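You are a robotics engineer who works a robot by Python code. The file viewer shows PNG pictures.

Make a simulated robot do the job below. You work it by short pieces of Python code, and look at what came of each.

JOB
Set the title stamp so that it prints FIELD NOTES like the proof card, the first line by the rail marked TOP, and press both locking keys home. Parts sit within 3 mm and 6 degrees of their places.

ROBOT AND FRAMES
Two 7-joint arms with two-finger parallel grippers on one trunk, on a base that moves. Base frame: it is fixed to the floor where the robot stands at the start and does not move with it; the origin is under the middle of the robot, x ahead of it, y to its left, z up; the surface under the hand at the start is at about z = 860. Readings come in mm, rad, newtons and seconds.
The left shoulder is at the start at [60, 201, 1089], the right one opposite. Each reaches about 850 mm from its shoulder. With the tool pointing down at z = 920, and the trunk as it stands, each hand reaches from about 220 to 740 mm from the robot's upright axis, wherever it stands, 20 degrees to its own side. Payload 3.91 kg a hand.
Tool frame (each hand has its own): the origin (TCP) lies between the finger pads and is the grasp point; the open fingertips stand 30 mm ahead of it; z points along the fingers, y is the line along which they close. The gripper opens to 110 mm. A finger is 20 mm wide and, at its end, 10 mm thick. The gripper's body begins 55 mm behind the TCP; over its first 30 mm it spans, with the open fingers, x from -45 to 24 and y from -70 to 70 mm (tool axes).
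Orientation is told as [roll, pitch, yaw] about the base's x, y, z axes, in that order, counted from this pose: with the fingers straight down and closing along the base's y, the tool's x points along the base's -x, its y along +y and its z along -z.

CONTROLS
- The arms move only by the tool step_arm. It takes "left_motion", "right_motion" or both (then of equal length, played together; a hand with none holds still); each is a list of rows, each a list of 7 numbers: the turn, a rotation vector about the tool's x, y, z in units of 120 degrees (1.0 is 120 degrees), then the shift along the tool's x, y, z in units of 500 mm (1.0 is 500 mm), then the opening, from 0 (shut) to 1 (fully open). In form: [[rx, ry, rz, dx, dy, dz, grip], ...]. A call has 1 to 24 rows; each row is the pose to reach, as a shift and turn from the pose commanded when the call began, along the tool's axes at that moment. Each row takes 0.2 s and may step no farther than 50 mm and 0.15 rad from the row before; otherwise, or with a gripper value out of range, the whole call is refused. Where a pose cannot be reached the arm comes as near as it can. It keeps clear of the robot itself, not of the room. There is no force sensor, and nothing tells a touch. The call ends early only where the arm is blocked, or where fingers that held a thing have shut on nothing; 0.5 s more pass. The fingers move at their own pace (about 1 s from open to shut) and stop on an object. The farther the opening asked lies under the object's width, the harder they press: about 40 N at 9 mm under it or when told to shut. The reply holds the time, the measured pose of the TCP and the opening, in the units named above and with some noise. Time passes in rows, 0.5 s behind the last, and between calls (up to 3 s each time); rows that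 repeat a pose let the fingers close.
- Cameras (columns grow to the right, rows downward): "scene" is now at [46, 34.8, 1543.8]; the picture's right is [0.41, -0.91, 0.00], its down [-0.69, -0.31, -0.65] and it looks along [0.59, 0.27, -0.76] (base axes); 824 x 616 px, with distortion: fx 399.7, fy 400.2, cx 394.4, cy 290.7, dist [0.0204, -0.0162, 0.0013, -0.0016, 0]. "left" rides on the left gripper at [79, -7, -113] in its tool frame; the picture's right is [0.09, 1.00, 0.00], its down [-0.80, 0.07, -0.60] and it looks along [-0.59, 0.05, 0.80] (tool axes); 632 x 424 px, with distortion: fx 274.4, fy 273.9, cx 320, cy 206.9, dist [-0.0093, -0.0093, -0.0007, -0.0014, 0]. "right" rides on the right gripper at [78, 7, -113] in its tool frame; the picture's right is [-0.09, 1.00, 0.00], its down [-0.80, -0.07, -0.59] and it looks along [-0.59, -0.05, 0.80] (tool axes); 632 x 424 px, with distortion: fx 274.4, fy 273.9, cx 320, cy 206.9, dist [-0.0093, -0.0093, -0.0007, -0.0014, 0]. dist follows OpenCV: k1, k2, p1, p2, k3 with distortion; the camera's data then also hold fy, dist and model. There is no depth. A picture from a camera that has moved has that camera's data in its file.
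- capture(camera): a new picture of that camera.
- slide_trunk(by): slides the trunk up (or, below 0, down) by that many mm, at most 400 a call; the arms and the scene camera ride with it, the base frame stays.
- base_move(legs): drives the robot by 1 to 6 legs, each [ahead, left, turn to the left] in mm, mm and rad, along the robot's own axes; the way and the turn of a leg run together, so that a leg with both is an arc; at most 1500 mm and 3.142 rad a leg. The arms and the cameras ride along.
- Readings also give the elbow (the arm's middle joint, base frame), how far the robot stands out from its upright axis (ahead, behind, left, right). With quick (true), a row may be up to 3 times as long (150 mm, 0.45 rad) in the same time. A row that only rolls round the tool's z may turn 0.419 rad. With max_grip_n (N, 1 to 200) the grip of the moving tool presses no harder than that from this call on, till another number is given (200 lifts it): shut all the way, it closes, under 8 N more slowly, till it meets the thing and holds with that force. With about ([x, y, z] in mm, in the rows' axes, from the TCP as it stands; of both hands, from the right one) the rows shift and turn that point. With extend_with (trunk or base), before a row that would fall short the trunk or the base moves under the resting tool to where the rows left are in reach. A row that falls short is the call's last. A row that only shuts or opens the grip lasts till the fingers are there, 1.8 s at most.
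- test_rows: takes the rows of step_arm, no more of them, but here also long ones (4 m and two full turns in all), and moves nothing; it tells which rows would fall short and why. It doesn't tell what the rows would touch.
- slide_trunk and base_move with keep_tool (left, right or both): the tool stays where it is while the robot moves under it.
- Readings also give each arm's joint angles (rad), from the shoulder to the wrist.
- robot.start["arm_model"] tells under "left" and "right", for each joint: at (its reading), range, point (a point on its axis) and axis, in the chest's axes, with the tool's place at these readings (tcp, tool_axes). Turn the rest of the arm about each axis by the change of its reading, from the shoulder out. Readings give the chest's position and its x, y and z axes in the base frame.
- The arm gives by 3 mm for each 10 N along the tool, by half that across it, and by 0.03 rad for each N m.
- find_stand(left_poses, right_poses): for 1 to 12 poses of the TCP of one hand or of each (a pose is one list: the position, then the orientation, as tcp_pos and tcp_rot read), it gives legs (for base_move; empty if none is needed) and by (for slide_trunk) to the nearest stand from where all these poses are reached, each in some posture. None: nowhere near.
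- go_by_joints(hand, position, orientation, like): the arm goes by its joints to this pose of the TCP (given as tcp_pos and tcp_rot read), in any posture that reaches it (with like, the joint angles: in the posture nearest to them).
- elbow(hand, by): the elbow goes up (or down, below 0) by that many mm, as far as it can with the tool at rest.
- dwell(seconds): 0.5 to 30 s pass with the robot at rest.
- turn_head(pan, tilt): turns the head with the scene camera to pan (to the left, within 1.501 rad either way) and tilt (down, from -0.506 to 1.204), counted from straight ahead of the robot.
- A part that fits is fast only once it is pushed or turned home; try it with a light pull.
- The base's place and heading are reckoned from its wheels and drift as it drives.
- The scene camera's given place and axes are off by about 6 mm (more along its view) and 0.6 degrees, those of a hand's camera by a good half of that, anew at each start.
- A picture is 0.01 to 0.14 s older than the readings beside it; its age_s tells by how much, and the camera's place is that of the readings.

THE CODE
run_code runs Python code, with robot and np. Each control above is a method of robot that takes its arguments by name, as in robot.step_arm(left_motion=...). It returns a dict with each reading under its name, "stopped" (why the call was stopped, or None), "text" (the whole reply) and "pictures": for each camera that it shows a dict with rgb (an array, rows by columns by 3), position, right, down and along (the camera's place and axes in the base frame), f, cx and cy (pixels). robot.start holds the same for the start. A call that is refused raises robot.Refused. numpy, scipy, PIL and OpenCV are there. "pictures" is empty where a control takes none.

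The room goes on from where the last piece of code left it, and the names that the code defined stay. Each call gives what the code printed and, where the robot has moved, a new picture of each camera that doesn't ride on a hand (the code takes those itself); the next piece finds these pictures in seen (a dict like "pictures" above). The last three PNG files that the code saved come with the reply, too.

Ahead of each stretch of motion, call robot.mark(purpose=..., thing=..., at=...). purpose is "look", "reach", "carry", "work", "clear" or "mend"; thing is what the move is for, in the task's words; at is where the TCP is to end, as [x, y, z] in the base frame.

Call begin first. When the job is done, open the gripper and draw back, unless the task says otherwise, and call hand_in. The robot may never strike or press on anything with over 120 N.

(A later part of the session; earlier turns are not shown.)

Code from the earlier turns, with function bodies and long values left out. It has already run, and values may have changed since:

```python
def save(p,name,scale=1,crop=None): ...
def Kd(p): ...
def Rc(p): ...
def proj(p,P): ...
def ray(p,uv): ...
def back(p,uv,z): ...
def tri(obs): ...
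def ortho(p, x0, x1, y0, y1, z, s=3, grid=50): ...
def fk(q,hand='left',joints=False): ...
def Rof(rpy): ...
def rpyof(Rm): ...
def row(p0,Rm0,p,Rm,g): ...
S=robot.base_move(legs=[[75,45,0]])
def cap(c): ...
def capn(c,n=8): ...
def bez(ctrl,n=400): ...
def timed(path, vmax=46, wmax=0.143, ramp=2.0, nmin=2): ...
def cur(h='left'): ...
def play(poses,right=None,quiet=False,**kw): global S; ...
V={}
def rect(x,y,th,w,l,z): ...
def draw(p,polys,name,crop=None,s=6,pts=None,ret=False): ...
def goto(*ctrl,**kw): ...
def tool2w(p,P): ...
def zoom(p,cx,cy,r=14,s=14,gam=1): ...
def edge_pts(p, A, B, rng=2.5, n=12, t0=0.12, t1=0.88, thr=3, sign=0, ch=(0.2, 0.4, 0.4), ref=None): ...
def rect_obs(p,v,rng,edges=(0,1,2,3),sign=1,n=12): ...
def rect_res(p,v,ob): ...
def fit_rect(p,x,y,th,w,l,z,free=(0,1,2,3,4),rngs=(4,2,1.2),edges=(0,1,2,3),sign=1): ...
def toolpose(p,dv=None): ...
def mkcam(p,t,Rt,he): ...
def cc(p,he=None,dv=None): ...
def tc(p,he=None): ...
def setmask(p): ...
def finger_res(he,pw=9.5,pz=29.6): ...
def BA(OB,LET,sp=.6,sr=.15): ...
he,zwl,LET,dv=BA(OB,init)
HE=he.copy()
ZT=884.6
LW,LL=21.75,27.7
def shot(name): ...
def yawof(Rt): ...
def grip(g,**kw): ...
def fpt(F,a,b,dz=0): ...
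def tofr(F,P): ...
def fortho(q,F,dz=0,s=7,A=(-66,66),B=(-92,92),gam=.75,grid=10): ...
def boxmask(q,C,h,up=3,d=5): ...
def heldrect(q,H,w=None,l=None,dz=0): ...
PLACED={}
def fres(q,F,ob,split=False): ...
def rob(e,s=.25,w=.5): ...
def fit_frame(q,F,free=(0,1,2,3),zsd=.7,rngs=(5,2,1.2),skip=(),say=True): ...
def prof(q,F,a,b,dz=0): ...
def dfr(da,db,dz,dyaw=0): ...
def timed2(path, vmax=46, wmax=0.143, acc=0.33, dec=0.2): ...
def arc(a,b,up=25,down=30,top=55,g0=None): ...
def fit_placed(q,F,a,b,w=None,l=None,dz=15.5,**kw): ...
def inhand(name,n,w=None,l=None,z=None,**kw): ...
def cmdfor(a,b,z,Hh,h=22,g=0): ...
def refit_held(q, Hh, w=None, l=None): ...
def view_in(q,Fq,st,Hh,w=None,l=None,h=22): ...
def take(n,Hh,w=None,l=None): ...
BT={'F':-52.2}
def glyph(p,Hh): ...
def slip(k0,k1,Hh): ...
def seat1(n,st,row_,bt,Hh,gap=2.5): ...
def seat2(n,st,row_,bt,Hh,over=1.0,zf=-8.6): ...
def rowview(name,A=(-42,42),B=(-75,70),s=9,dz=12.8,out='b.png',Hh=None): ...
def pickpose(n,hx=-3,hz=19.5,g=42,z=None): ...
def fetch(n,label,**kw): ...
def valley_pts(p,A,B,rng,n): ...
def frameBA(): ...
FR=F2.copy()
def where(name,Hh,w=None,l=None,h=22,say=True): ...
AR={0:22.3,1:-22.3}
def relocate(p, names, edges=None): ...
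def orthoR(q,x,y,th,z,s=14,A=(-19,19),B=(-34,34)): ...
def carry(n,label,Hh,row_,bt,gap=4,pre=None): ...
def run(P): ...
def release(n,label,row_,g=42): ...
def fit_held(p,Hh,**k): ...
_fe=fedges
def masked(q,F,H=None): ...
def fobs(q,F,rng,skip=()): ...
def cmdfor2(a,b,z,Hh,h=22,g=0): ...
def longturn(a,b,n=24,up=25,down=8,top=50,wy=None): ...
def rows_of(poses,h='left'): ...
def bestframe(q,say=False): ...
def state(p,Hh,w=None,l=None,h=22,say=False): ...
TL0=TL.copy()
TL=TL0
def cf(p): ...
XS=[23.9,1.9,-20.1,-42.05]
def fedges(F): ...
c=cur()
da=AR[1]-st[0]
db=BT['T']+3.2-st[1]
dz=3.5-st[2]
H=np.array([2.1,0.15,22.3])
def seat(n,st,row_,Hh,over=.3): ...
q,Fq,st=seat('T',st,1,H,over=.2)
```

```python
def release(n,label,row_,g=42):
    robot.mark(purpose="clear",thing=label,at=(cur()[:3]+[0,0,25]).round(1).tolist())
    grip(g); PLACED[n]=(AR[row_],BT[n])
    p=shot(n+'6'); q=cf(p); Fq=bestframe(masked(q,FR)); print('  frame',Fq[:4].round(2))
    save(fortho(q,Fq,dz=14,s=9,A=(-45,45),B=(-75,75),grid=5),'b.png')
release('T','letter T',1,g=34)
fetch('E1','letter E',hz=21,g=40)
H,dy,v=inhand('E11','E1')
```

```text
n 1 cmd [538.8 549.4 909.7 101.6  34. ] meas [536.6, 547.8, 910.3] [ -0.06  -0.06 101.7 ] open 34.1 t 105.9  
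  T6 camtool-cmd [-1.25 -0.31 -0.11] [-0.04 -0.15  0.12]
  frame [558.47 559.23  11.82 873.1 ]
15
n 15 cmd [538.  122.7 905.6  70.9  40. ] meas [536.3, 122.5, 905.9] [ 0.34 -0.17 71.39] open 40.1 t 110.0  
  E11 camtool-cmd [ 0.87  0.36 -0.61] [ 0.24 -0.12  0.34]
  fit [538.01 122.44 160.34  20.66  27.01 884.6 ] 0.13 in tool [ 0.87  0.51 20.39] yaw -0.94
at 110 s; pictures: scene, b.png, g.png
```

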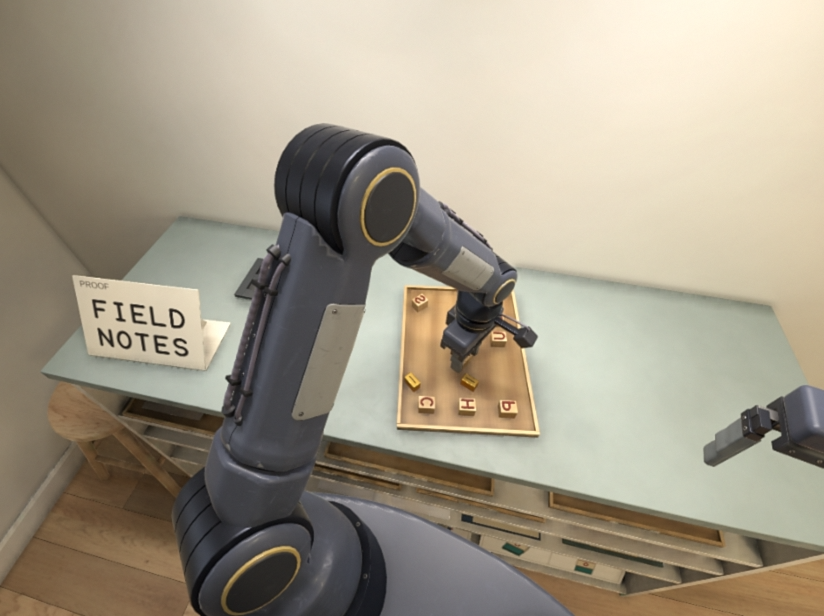

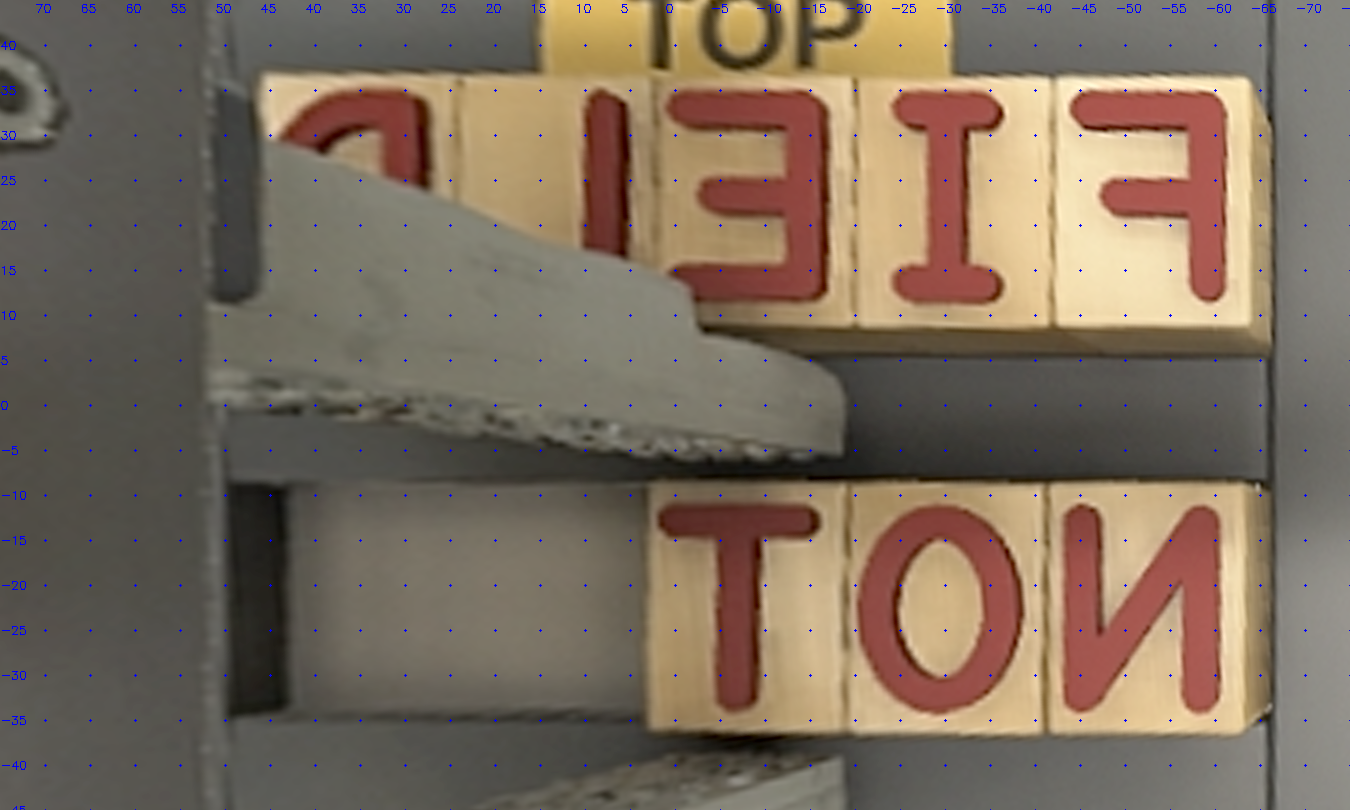

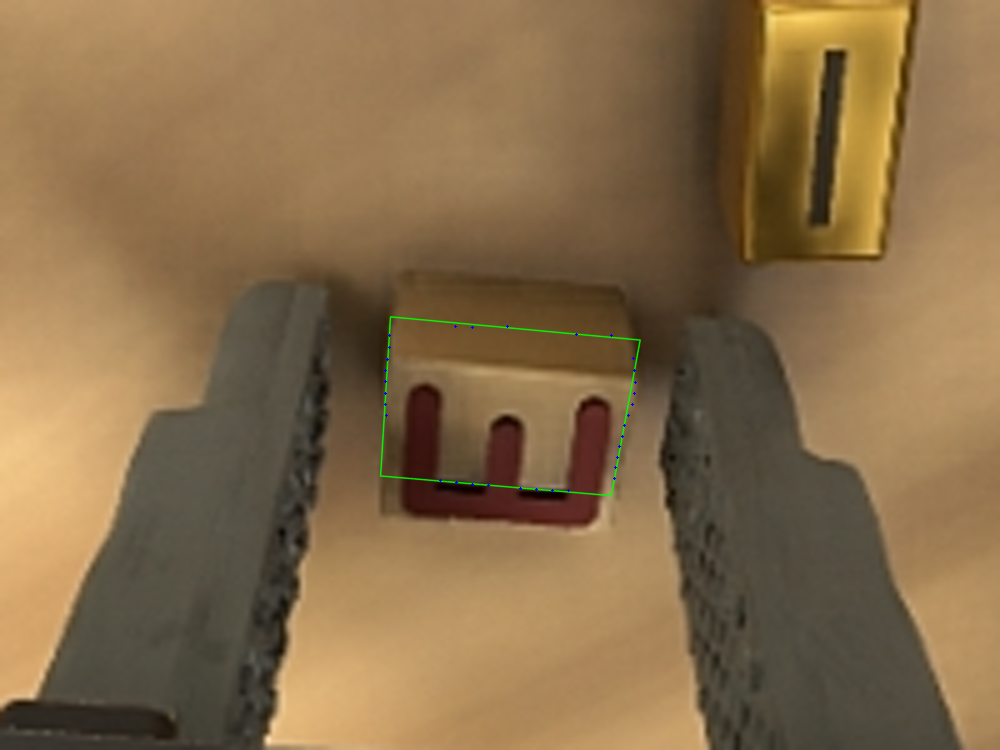

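```python
q=cc(V['E11']); c=q['t']+q['Rt']@[-4.5,.5,20.4]; v,e,uv=fit_rect(q,c[0],c[1],161,LW,LL,ZT,rngs=(2,1.5,1.2)); Hn=q['Rt'].T@(np.r_[v[:2],v[5]]-q['t']); print(v,Hn)
assert abs(Hn[0]+4.5)<1
H=np.array([Hn[0],0.1,20.4]); BT.update(E1=14.0,S=36.0)
grip(0); shot('E12'); assert 24.5<S['left_opening']<29.5
def longturn(a,b,n=24):
    path=arc(a,b); s=np.r_[0,np.cumsum(np.linalg.norm(np.diff(path[:,:3],axis=0),axis=1))]
    w=np.ones(n); w[:3]=[.25,.55,.8]; w[-6:]=[.85,.7,.5,.35,.2,.08]; ss=np.cumsum(w)/w.sum()*s[-1]
    P=np.stack([np.interp(ss,s,path[:,k]) for k in range(5)],1)
    wy=np.r_[.1,.5,.95,np.ones(15),.9,.45,0,0,0,0]
    P[:,3]=a[3]+(b[3]-a[3])*np.cumsum(wy)/wy.sum(); return P
tg=cmdfor(AR[1]-.5,BT['E1']+4.5,4.5,H); P=longturn(cur(),tg); print(np.radians(np.abs(np.diff(P[:,3])).max()),P[-6:].round(1))
robot.mark(purpose="carry",thing="letter E",at=cmdfor(AR[1],BT['E1'],-8.1,H)[:3].round(1).tolist())
run(P); q,Fq,st=where('E13',H); view_in(q,Fq,st,H)
```

```text
[539.891 127.767 160.578  22.212  27.083 884.6  ] [-4.772  0.444 20.404]
n 1 cmd [538.  122.7 905.6  70.9   0. ] meas [535.8, 123.0, 906.0] [ 0.11  0.11 70.87] open 27.1 t 111.2  
  E12 camtool-cmd [-1.09 -0.35  0.8 ] [ 0.26  0.1  -0.04]
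0.14571636610168423 [[533.6 562.8 963.9 -74.7   0. ]
 [533.5 575.6 950.6 -78.5   0. ]
 [533.5 575.6 936.9 -78.5   0. ]
 [533.5 575.6 927.2 -78.5   0. ]
 [533.5 575.6 921.7 -78.5   0. ]
 [533.5 575.6 919.6 -78.5   0. ]]
n 24 cmd [533.5 575.6 919.6 -78.5   0. ] meas [531.7, 574.3, 919.9] [ -0.11  -0.17 -78.09] open 27.1 t 117.0  
  E13 camtool-cmd [-1.43 -1.71 -1.15] [-0.11  0.06  0.38]
  frame [559.31 555.5   11.76 873.31] {'oT': (45, -0.06), 'oB': (21, 0.0), 'lT': (16, 0.32), 'lL': (4, -0.13), 'lR': (4, 0.04), 'sL0': (7, 0.0), 'sL1': (7, 0.0), 'sL2': (7, 0.0), 'x0': (5, 0.1)}
  bottom centre a,b,z,yaw [-22.84  18.67   2.71   0.12]
at 117 s; pictures: scene, a.png
```

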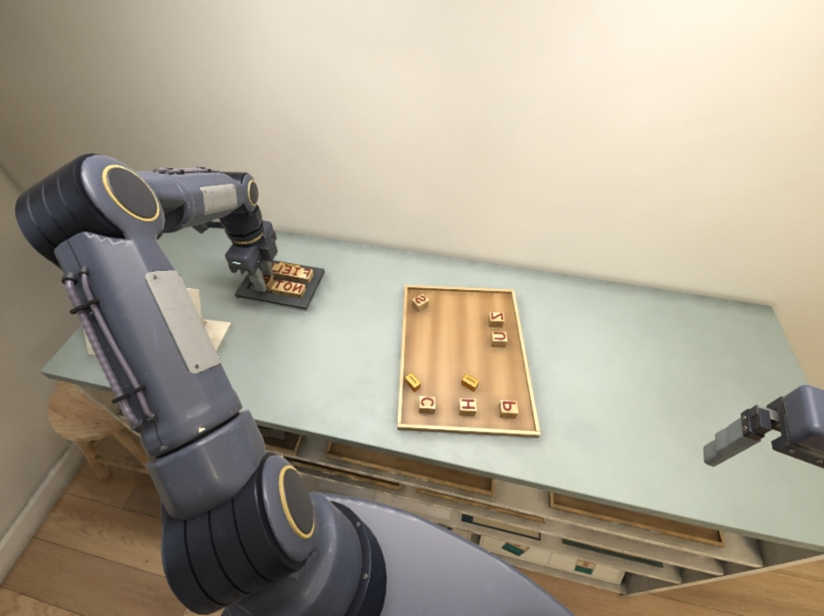

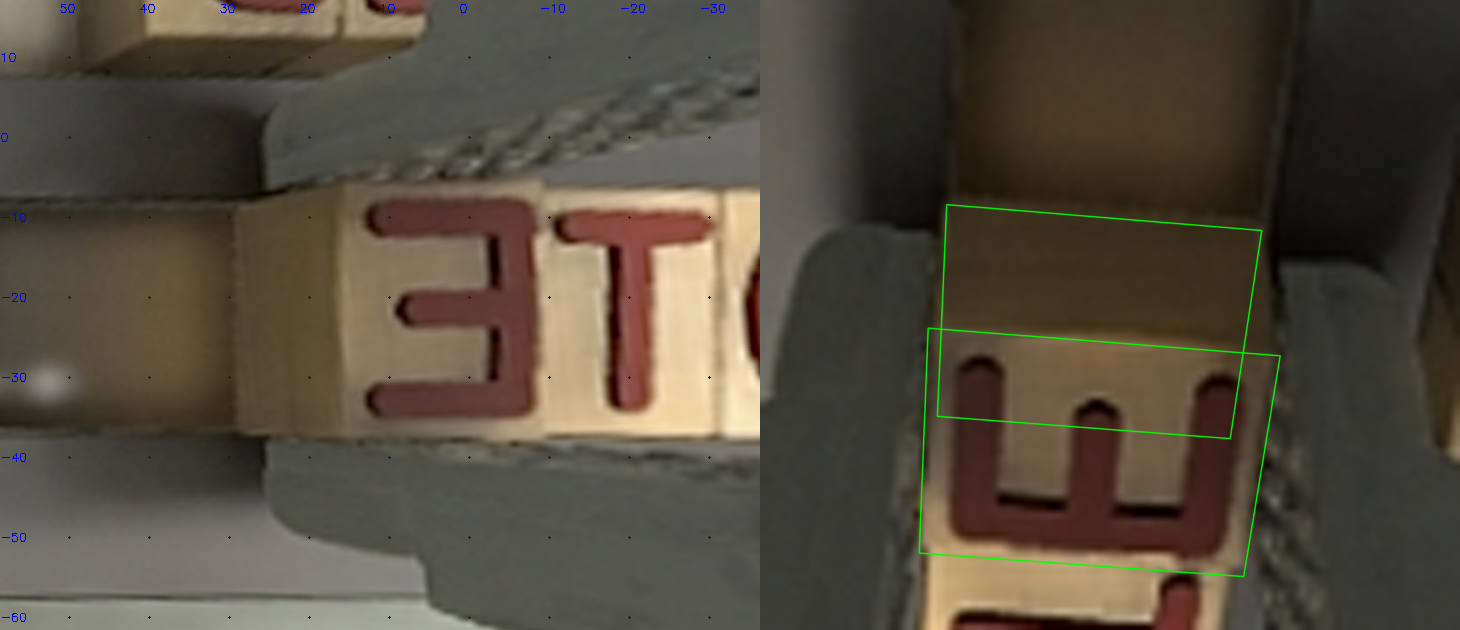

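```python
H=np.array([-4.3,0.1,21.0]); q,Fq,st=state(V['E13'],H); print(st); st[0]+=.25
q,Fq,st=seat('E1',st,1,H,over=.3)
```

```text
[-22.846  19.137   2.11    0.119]
n 4 cmd [534.4 573.1 913.9 -78.5   0. ] meas [533.6, 571.8, 914.8] [ -0.11   0.11 -78.21] open 27.1 t 118.2  
  E14 camtool-cmd [ 0.07 -1.22  0.84] [0.03 0.09 0.3 ]
  frame [560.3  556.09  11.66 874.09] {'oT': (45, -0.04), 'oB': (21, 0.01), 'lT': (16, 0.32), 'lL': (5, -0.18), 'lR': (4, 0.06), 'sL0': (7, 0.0), 'sL1': (7, 0.0), 'sL2': (7, 0.0), 'x0': (7, 0.1)}
  bottom centre a,b,z,yaw [-21.95  16.29  -2.3    0.14]
  slip [-0.14 -0.  ]
n 3 cmd [534.7 570.5 908.1 -78.5   0. ] meas [532.7, 568.8, 908.6] [ -0.11   0.06 -78.21] open 27.1 t 119.0  
  E15 camtool-cmd [-0.2  -0.55  0.56] [-0.02 -0.    0.29]
  frame [560.02 556.05  11.7  874.31] {'oT': (43, -0.06), 'oB': (21, 0.03), 'lT': (16, 0.33), 'lL': (4, -0.18), 'lR': (4, 0.29), 'sL0': (7, 0.0), 'sL1': (7, 0.0), 'sL2': (7, 0.1), 'x0': (6, 0.15)}
  bottom centre a,b,z,yaw [-21.97  14.34  -8.6    0.09]
  slip [ 0.25 -0.08]
at 119 s; pictures: scene, a.png
```

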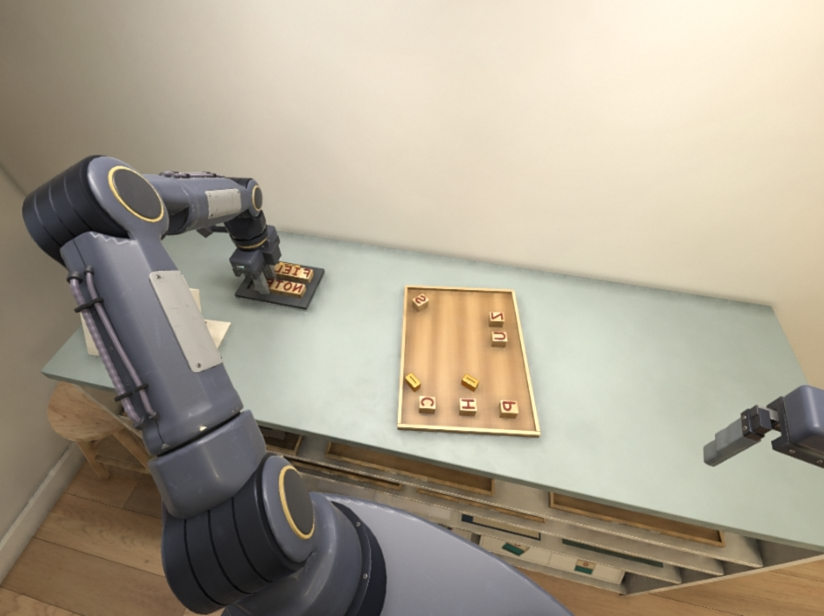

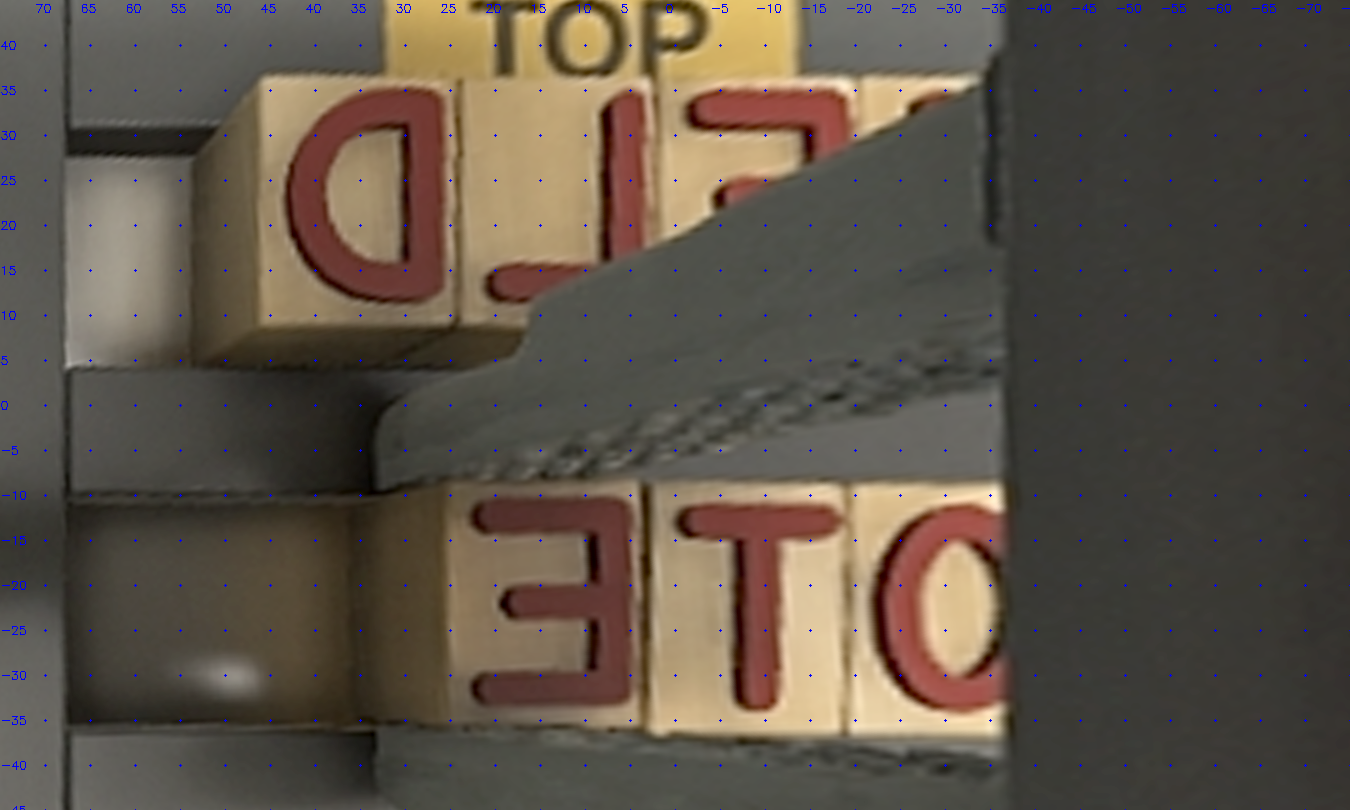

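```python
ims=[]
for k in ('I2','N2'):
    im=fortho(cc(V[k]),np.array([631,250,-30,ZT+1.5]),s=14,A=(-19,19),B=(-17,17),grid=0,gam=.9); ims+=[im,im[::-1,::-1]]
save(np.vstack([np.hstack(ims[:2]),np.hstack(ims[2:])]),'a.png')
```

```text
at 119 s; pictures: a.png
```

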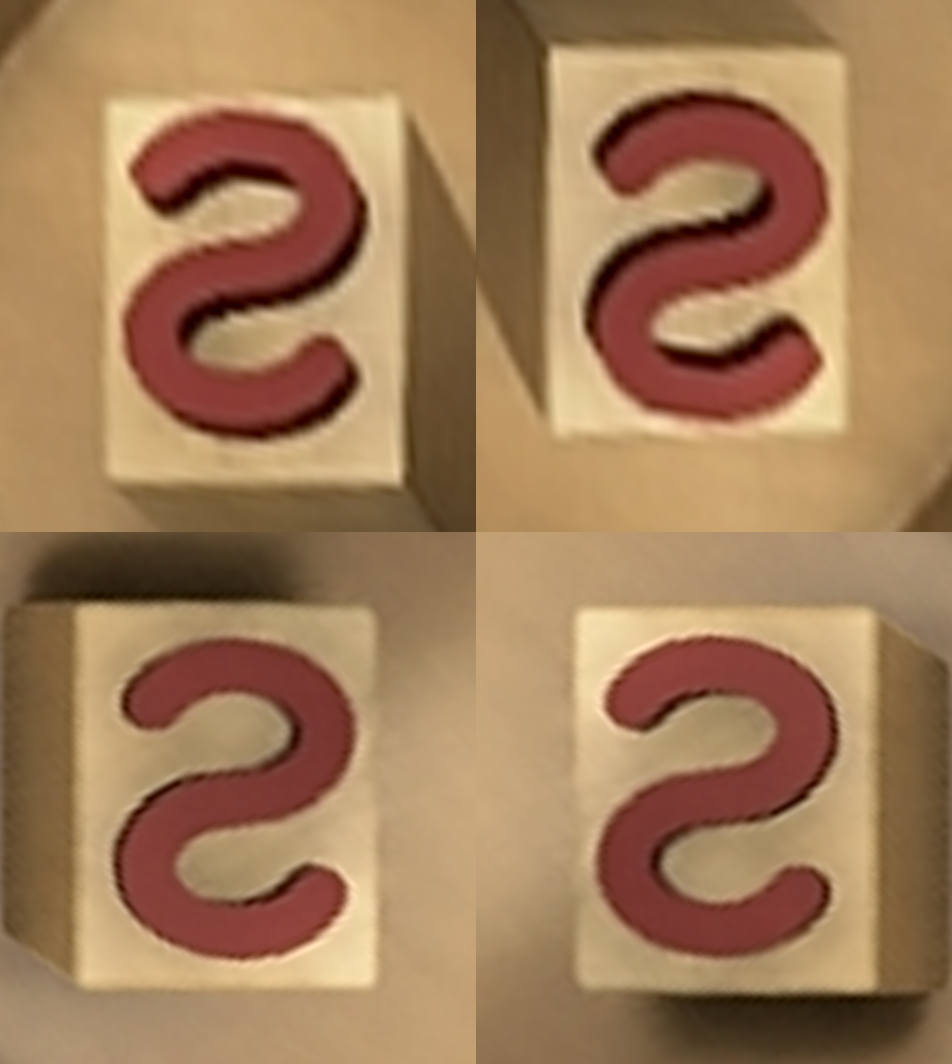

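```python
def inhand(name,n,guess,w=None,l=None,z=None,**kw):
    p=shot(name); q=cc(p); c=q['t']+q['Rt']@np.array(guess,float); v,e,uv=fit_rect(q,c[0],c[1],LET[n][2],w or LW,l or LL,z or ZT,rngs=(4,2,1.2),**kw)
    Hh=q['Rt'].T@(np.r_[v[:2],v[5]]-q['t']); dy=(v[2]-90-yawof(q['Rt'])+90)%180-90
    print('  fit',v.round(2),round(e,2),'in tool',Hh.round(2),'yaw',round(dy,2))
    draw(q,[rect(*v)],'g.png',s=5,pts=uv,crop=(220,100,420,250)); return Hh,dy,v
release('E1','letter E',1,g=34)
OFT=np.array([1.0,-1.6,-0.3])
fetch('S','letter S',hz=21,g=42)
H,dy,v=inhand('S1','S',[-3.3,0,21])
```

```text
n 1 cmd [534.7 570.5 908.1 -78.5  34. ] meas [532.8, 569.0, 908.6] [ -0.17   0.06 -78.21] open 33.9 t 119.8  
  E16 camtool-cmd [-0.13 -0.31  0.57] [-0.09 -0.01  0.29]
  frame [560.08 556.11  11.71 874.29]
13
n 13 cmd [ 633.   254.1  905.9 -119.9   42. ] meas [631.8, 251.8, 905.4] [  -0.06    0.   -119.81] open 41.9 t 123.1  
  S1 camtool-cmd [-0.1  -1.13 -2.65] [-0.21  0.02  0.07]
  fit [630.09 250.81 -30.22  22.07  26.74 884.6 ] 0.15 in tool [-3.25 -1.33 18.66] yaw -0.39
at 123 s; pictures: scene, b.png, g.png
```

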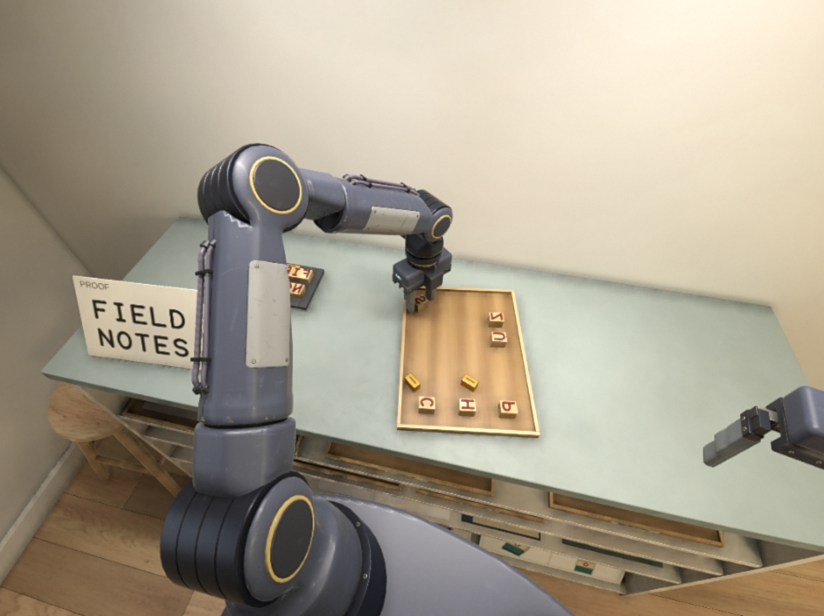

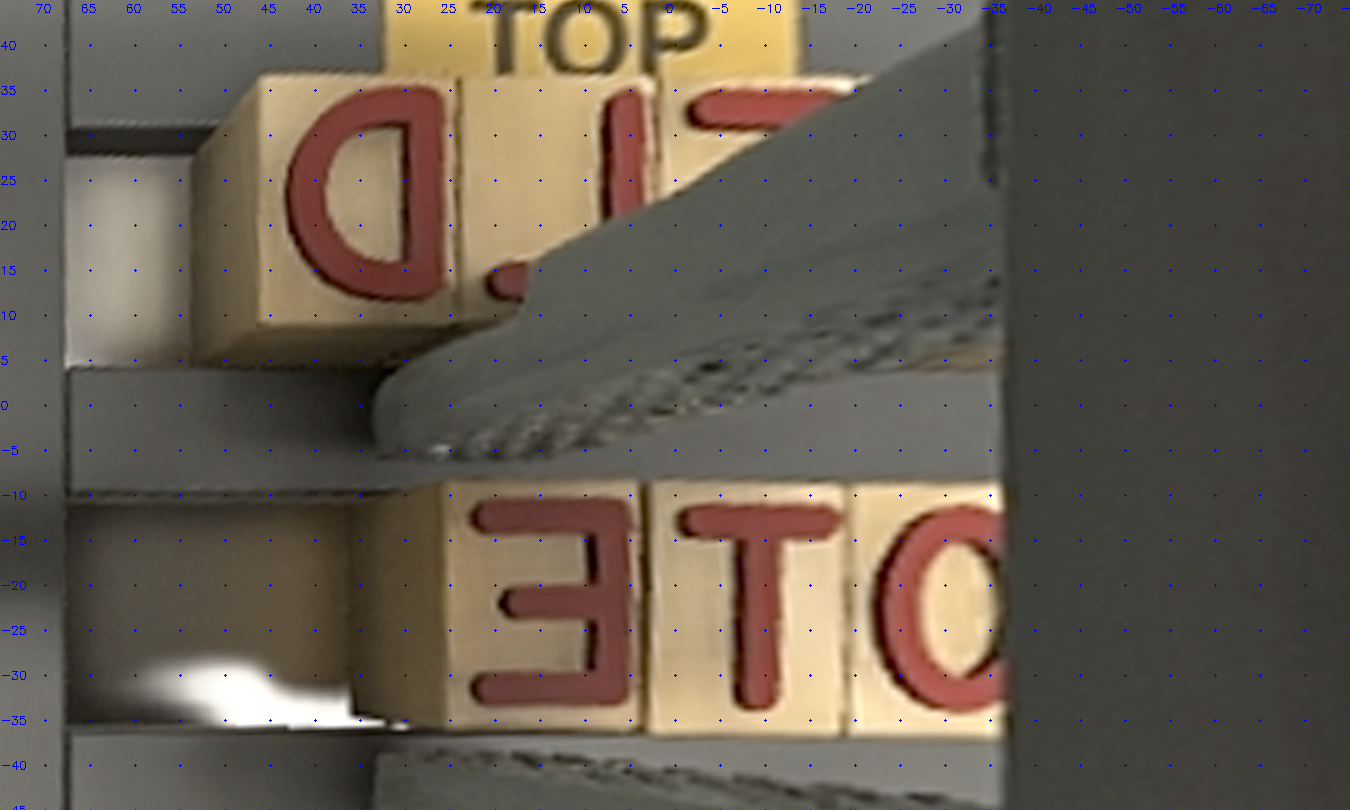

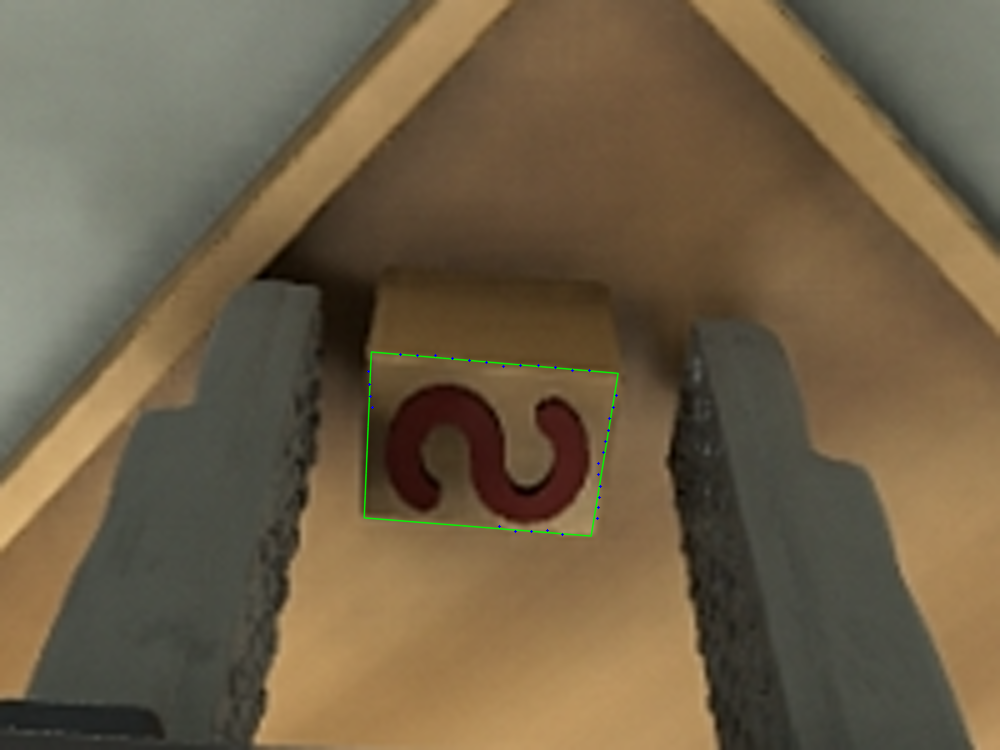

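```python
H=np.array([-3.85,0.1,19.7]); BT['S']=36.0
q,Fq,st=carry('S','letter S',H,1,BT['S'],gap=4.7)
```

```text
n 1 cmd [ 633.   254.1  905.9 -119.9    0. ] meas [632.0, 252.2, 905.3] [  -0.29   -0.11 -119.81] open 26.8 t 124.3  
  S2 camtool-cmd [-0.27 -0.12 -2.33] [-0.29 -0.07  0.1 ]
  held x -3.85 was -3.85
n 15 cmd [529.7 596.6 918.8 -78.5   0. ] meas [529.1, 594.9, 920.4] [  0.     0.   -78.38] open 26.8 t 128.2  
  S3 camtool-cmd [ 1.11 -2.36 -1.24] [-0.06 -0.01  0.13]
  frame [560.43 554.95  11.74 872.28] {'oT': (36, -0.07), 'oB': (13, -0.04), 'lT': (16, 0.31), 'lL': (4, -0.09), 'sL0': (7, 0.0), 'sL1': (7, -0.1), 'sL2': (7, 0.0)}
  bottom centre a,b,z,yaw [-20.94  40.43   3.64  -0.12]
at 128 s; pictures: scene, a.png
```

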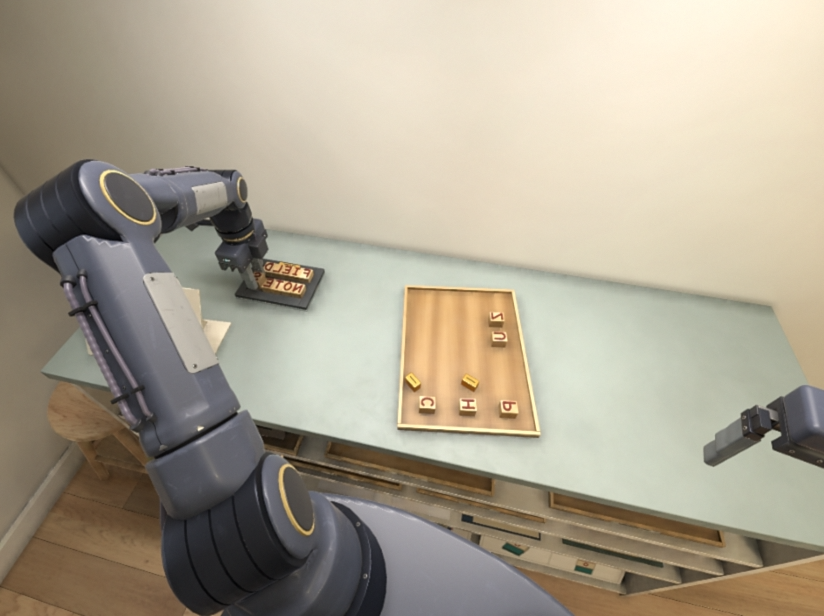

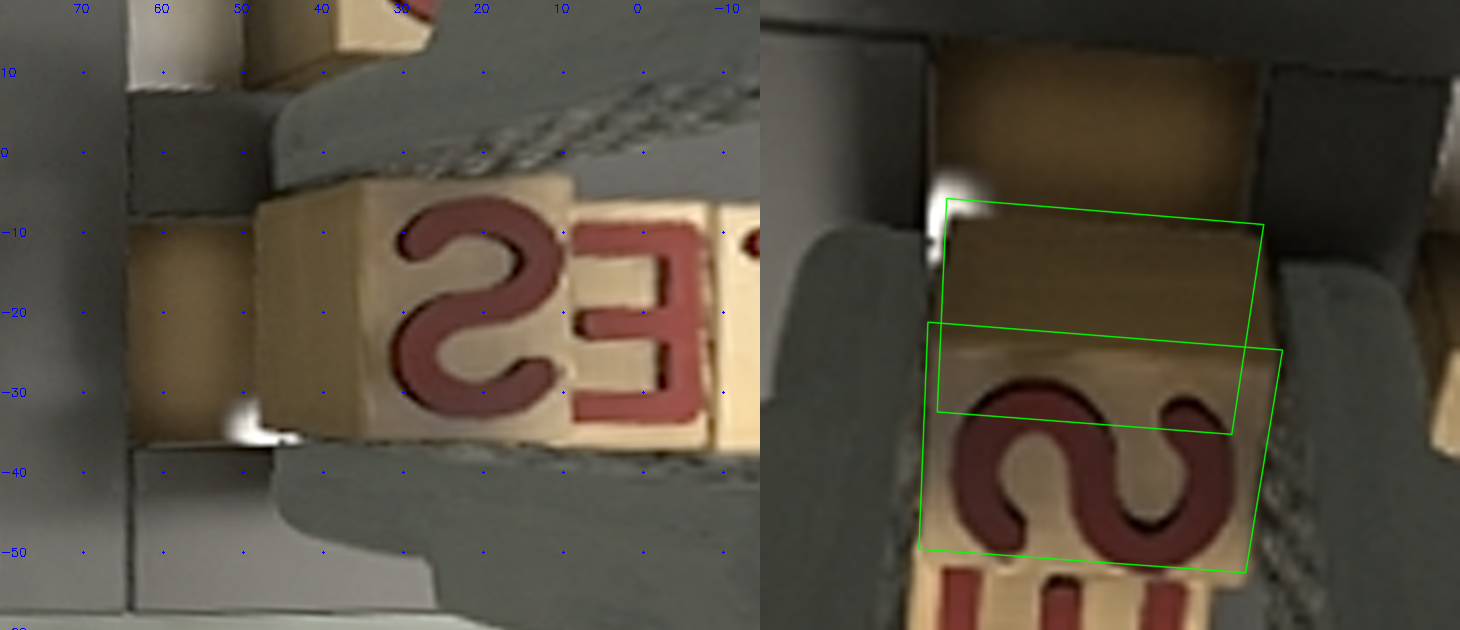

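```python
H=np.array([-5.1,0.1,19.4]); q,Fq,st=state(V['S3'],H); print(st); st[0]-=.15
q,Fq,st=seat('S',st,1,H,over=.2)
```

```text
[-20.941  39.186   3.947  -0.118]
n 4 cmd [528.7 595.6 911.4 -78.5   0. ] meas [528.1, 593.3, 913.3] [ -0.11   0.   -78.38] open 26.8 t 129.3  
  S4 camtool-cmd [-1.08 -0.21  0.2 ] [0.02 0.   0.1 ]
  frame [559.09 556.62  11.72 873.28] {'oT': (35, -0.06), 'oB': (12, -0.02), 'lT': (16, 0.32), 'lL': (4, -0.23), 'sL0': (7, 0.0), 'sL1': (7, 0.1), 'sL2': (7, 0.0)}
  bottom centre a,b,z,yaw [-22.81  39.14  -3.06  -0.11]
  slip [ 0.09 -0.07]
n 3 cmd [529.6 592.4 906.4 -78.5   0. ] meas [528.9, 591.3, 907.9] [  0.     0.   -78.38] open 26.8 t 130.1  
  S5 camtool-cmd [-0.07 -1.61 -0.01] [-0.09 -0.04  0.14]
  frame [559.81 555.61  11.76 873.18] {'oT': (35, -0.07), 'oB': (12, 0.0), 'lT': (16, 0.37), 'lL': (4, -0.14), 'sL0': (7, 0.0), 'sL1': (7, 0.0), 'sL2': (7, 0.1)}
  bottom centre a,b,z,yaw [-22.37  35.33  -8.2   -0.12]
  slip [-0.21 -0.16]
at 130 s; pictures: scene, a.png
```

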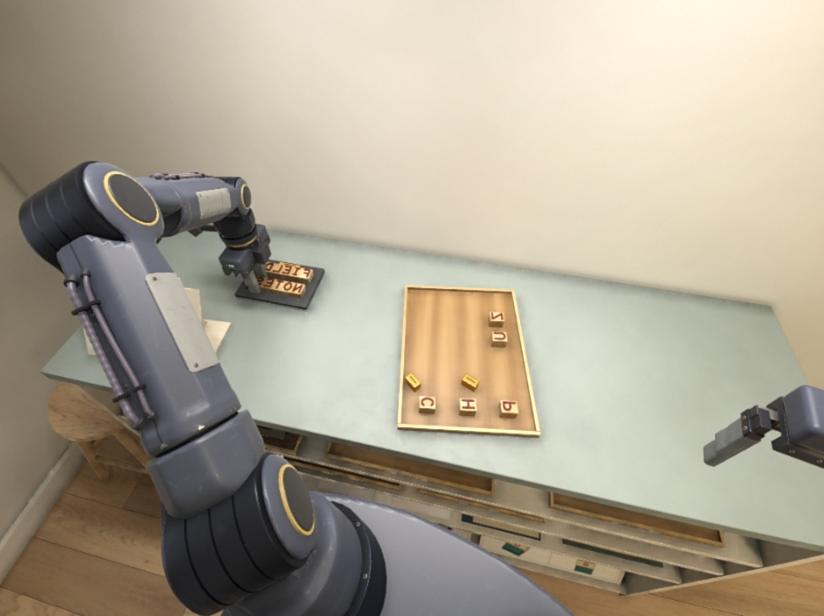

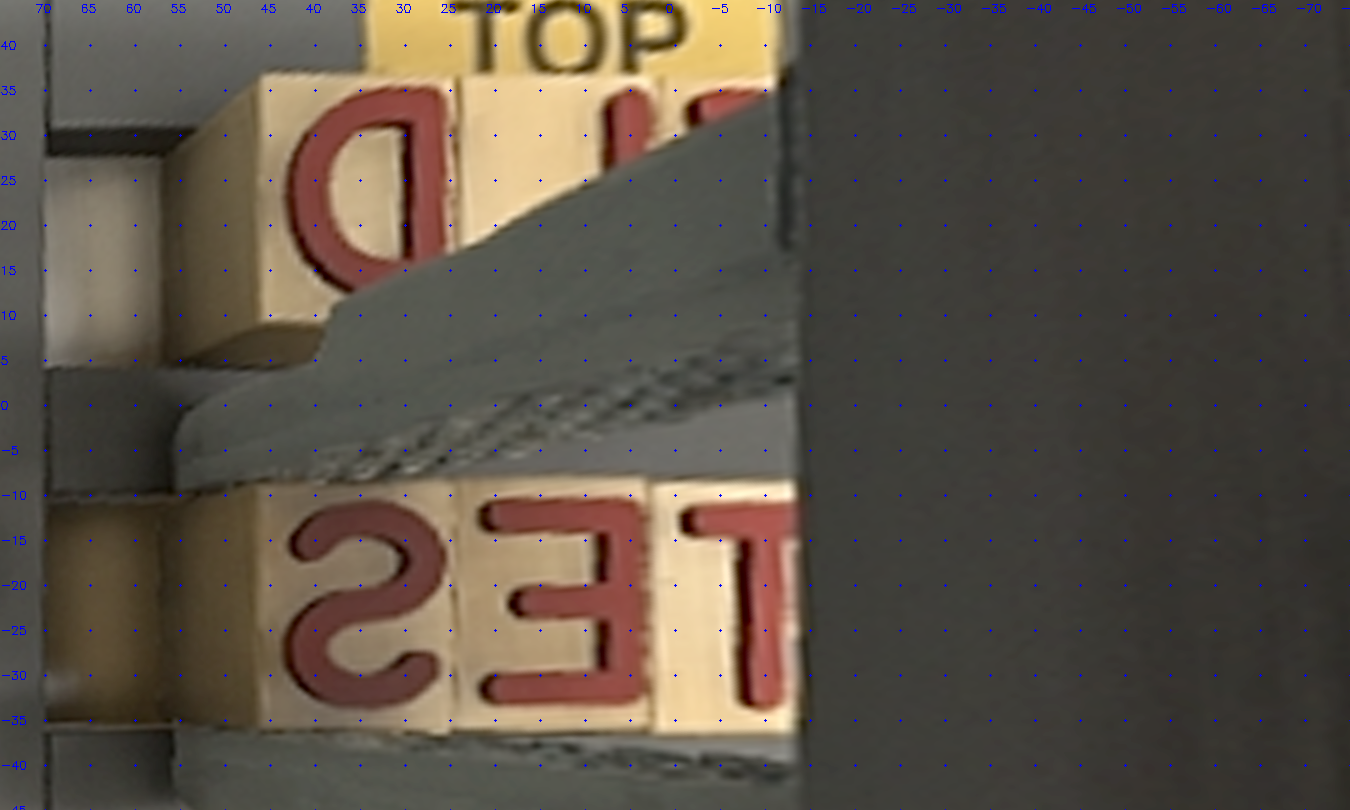

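```python
ZK=882.5; KW,KL=15.8,27.8
ims=[]
for k,c in (('E12',(499.6,98,79.5)),('D2',(499.6,98,79.5)),('T1',(499.6,98,79.5)),('O2',(456,194,63)),('T1',(456,194,63)),('T0',(456,194,63))):
    q=cc(V[k]); ims.append(fortho(q,np.array([*c,ZK]),s=9,A=(-28,28),B=(-26,26),grid=5,gam=.9))
    try:
        v,e,uv=fit_rect(q,*c,2,18,ZK,sign=-1,rngs=(6,3,1.5)); print(k,v.round(2),e)
    except Exception as ex: print(k,ex)
save(np.vstack([np.hstack(ims[:3]),np.hstack(ims[3:])]),'a.png')
```

```text
E12 [497.92  99.97  79.03   2.16  18.28 882.5 ] 0.05201477053447205
D2 [499.17  98.5   78.95   2.08  18.35 882.5 ] 0.07386615782433306
T1 [498.77  99.33  78.67   2.27  18.56 882.5 ] 0.009114227053543027
O2 [455.08 193.46  62.54   1.95  18.27 882.5 ] 0.027765384360608
T1 [457.01 194.83  62.65   2.05  14.67 882.5 ] 0.039600242707398065
T0 [455.74 192.73  62.64   1.99  18.08 882.5 ] 0.023401757441511833
at 130 s; pictures: a.png
```

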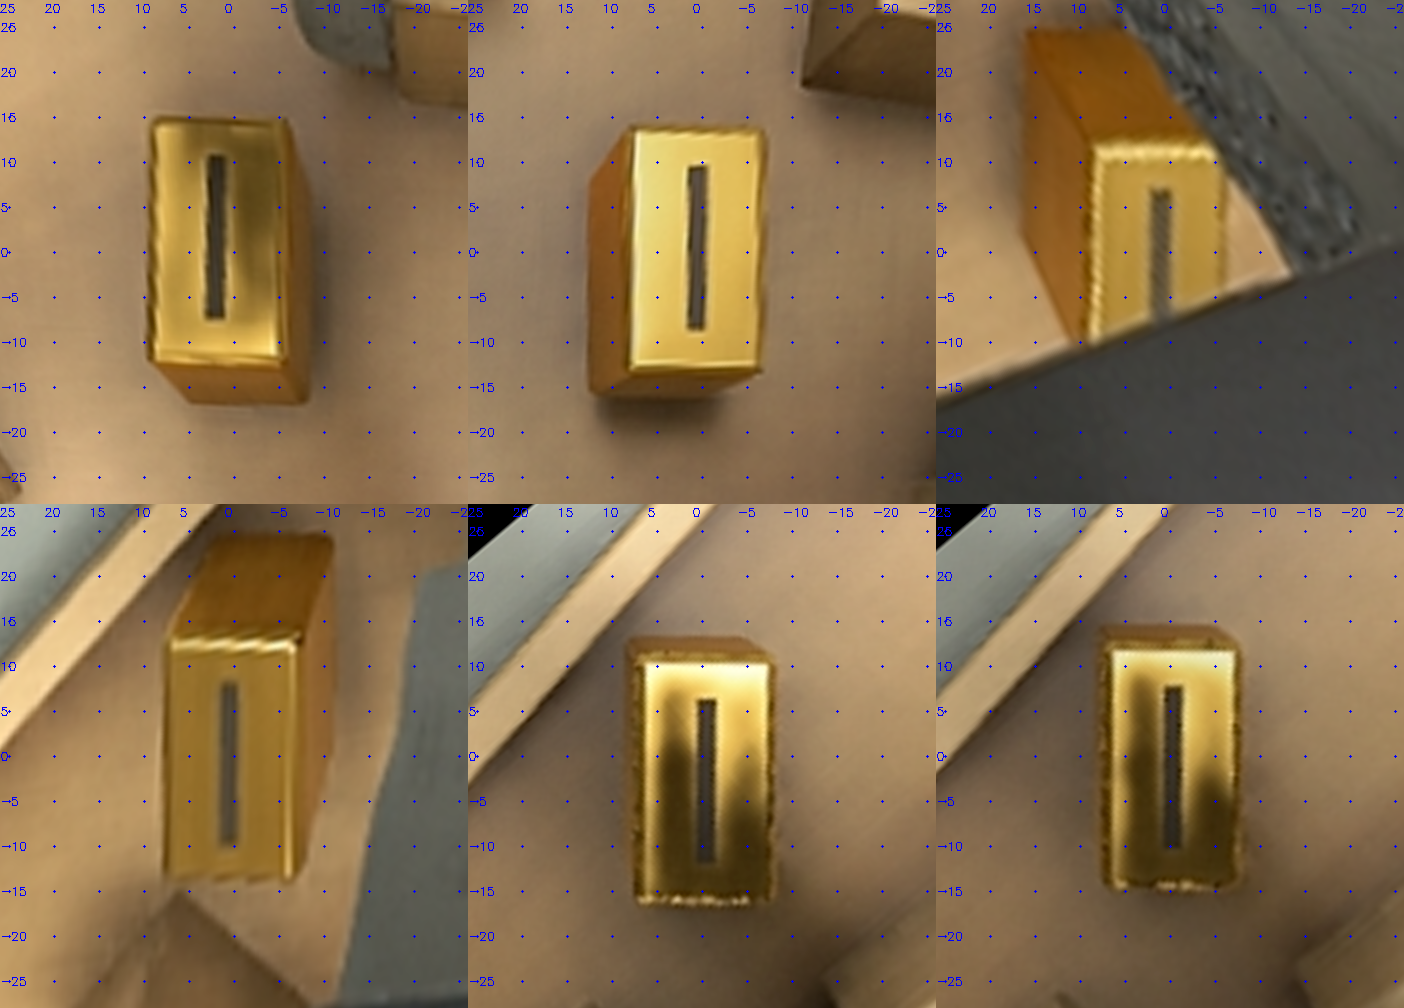

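```python
LET['K2']=np.array([499.3,98.6,79.]); LET['K1']=np.array([456.,193.3,62.6])
def keyin(name,n,guess):
    p=shot(name); q=cc(p); c=q['t']+q['Rt']@np.array(guess,float); best=None
    for dx in (0,-2,2):
        c=q['t']+q['Rt']@(np.array(guess,float)+[dx,0,0])
        try: v,e,uv=fit_rect(q,c[0],c[1],LET[n][2],2,18.2,ZK,sign=-1,rngs=(6,3,1.5))
        except Exception: continue
        s_=len(uv)-10*abs(v[3]-2.05)-10*abs(v[4]-18.25)
        if best is None or s_>best[0]: best=(s_,v,uv)
    _,v,uv=best
    Hh=q['Rt'].T@(np.r_[v[:2],v[5]]-q['t']); dy=(v[2]-90-yawof(q['Rt'])+90)%180-90
    print('  fit',v.round(2),'in tool',Hh.round(2),'yaw',round(dy,2))
    draw(q,[rect(*v),rect(*v[:3],KW,KL,ZK),rect(*v[:3],KW,KL,ZK-20)],'g.png',s=5,pts=uv,crop=(220,100,420,250)); return Hh,dy,v
release('S','letter S',1,g=34)
OFT=np.array([0.2,-1.6,-0.5])
fetch('K2','locking key',hx=-5.5,hz=22.5,g=42,z=ZK)
H,dy,v=keyin('K21','K2',[-5.5,0,22.5])
```

```text
n 1 cmd [529.6 592.4 906.4 -78.5  34. ] meas [528.9, 591.4, 907.9] [ -0.11   0.   -78.38] open 34.0 t 130.9  
  S6 camtool-cmd [-0.01 -1.43 -0.06] [-0.17 -0.09  0.14]
  frame [559.9  555.61  11.74 873.2 ]
17
n 17 cmd [493.7 101.2 905.5 -11.   42. ] meas [493.8, 99.8, 905.5] [ -0.11   0.11 -10.94] open 42.2 t 135.2  
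  K21 camtool-cmd [ 1.82 -0.67 -0.76] [-0.05  0.18  0.07]
  fit [500.84  98.84  78.66   2.33  18.27 882.5 ] in tool [-5.63 -0.67 22.22] yaw -0.41
at 135 s; pictures: scene, b.png, g.png
```

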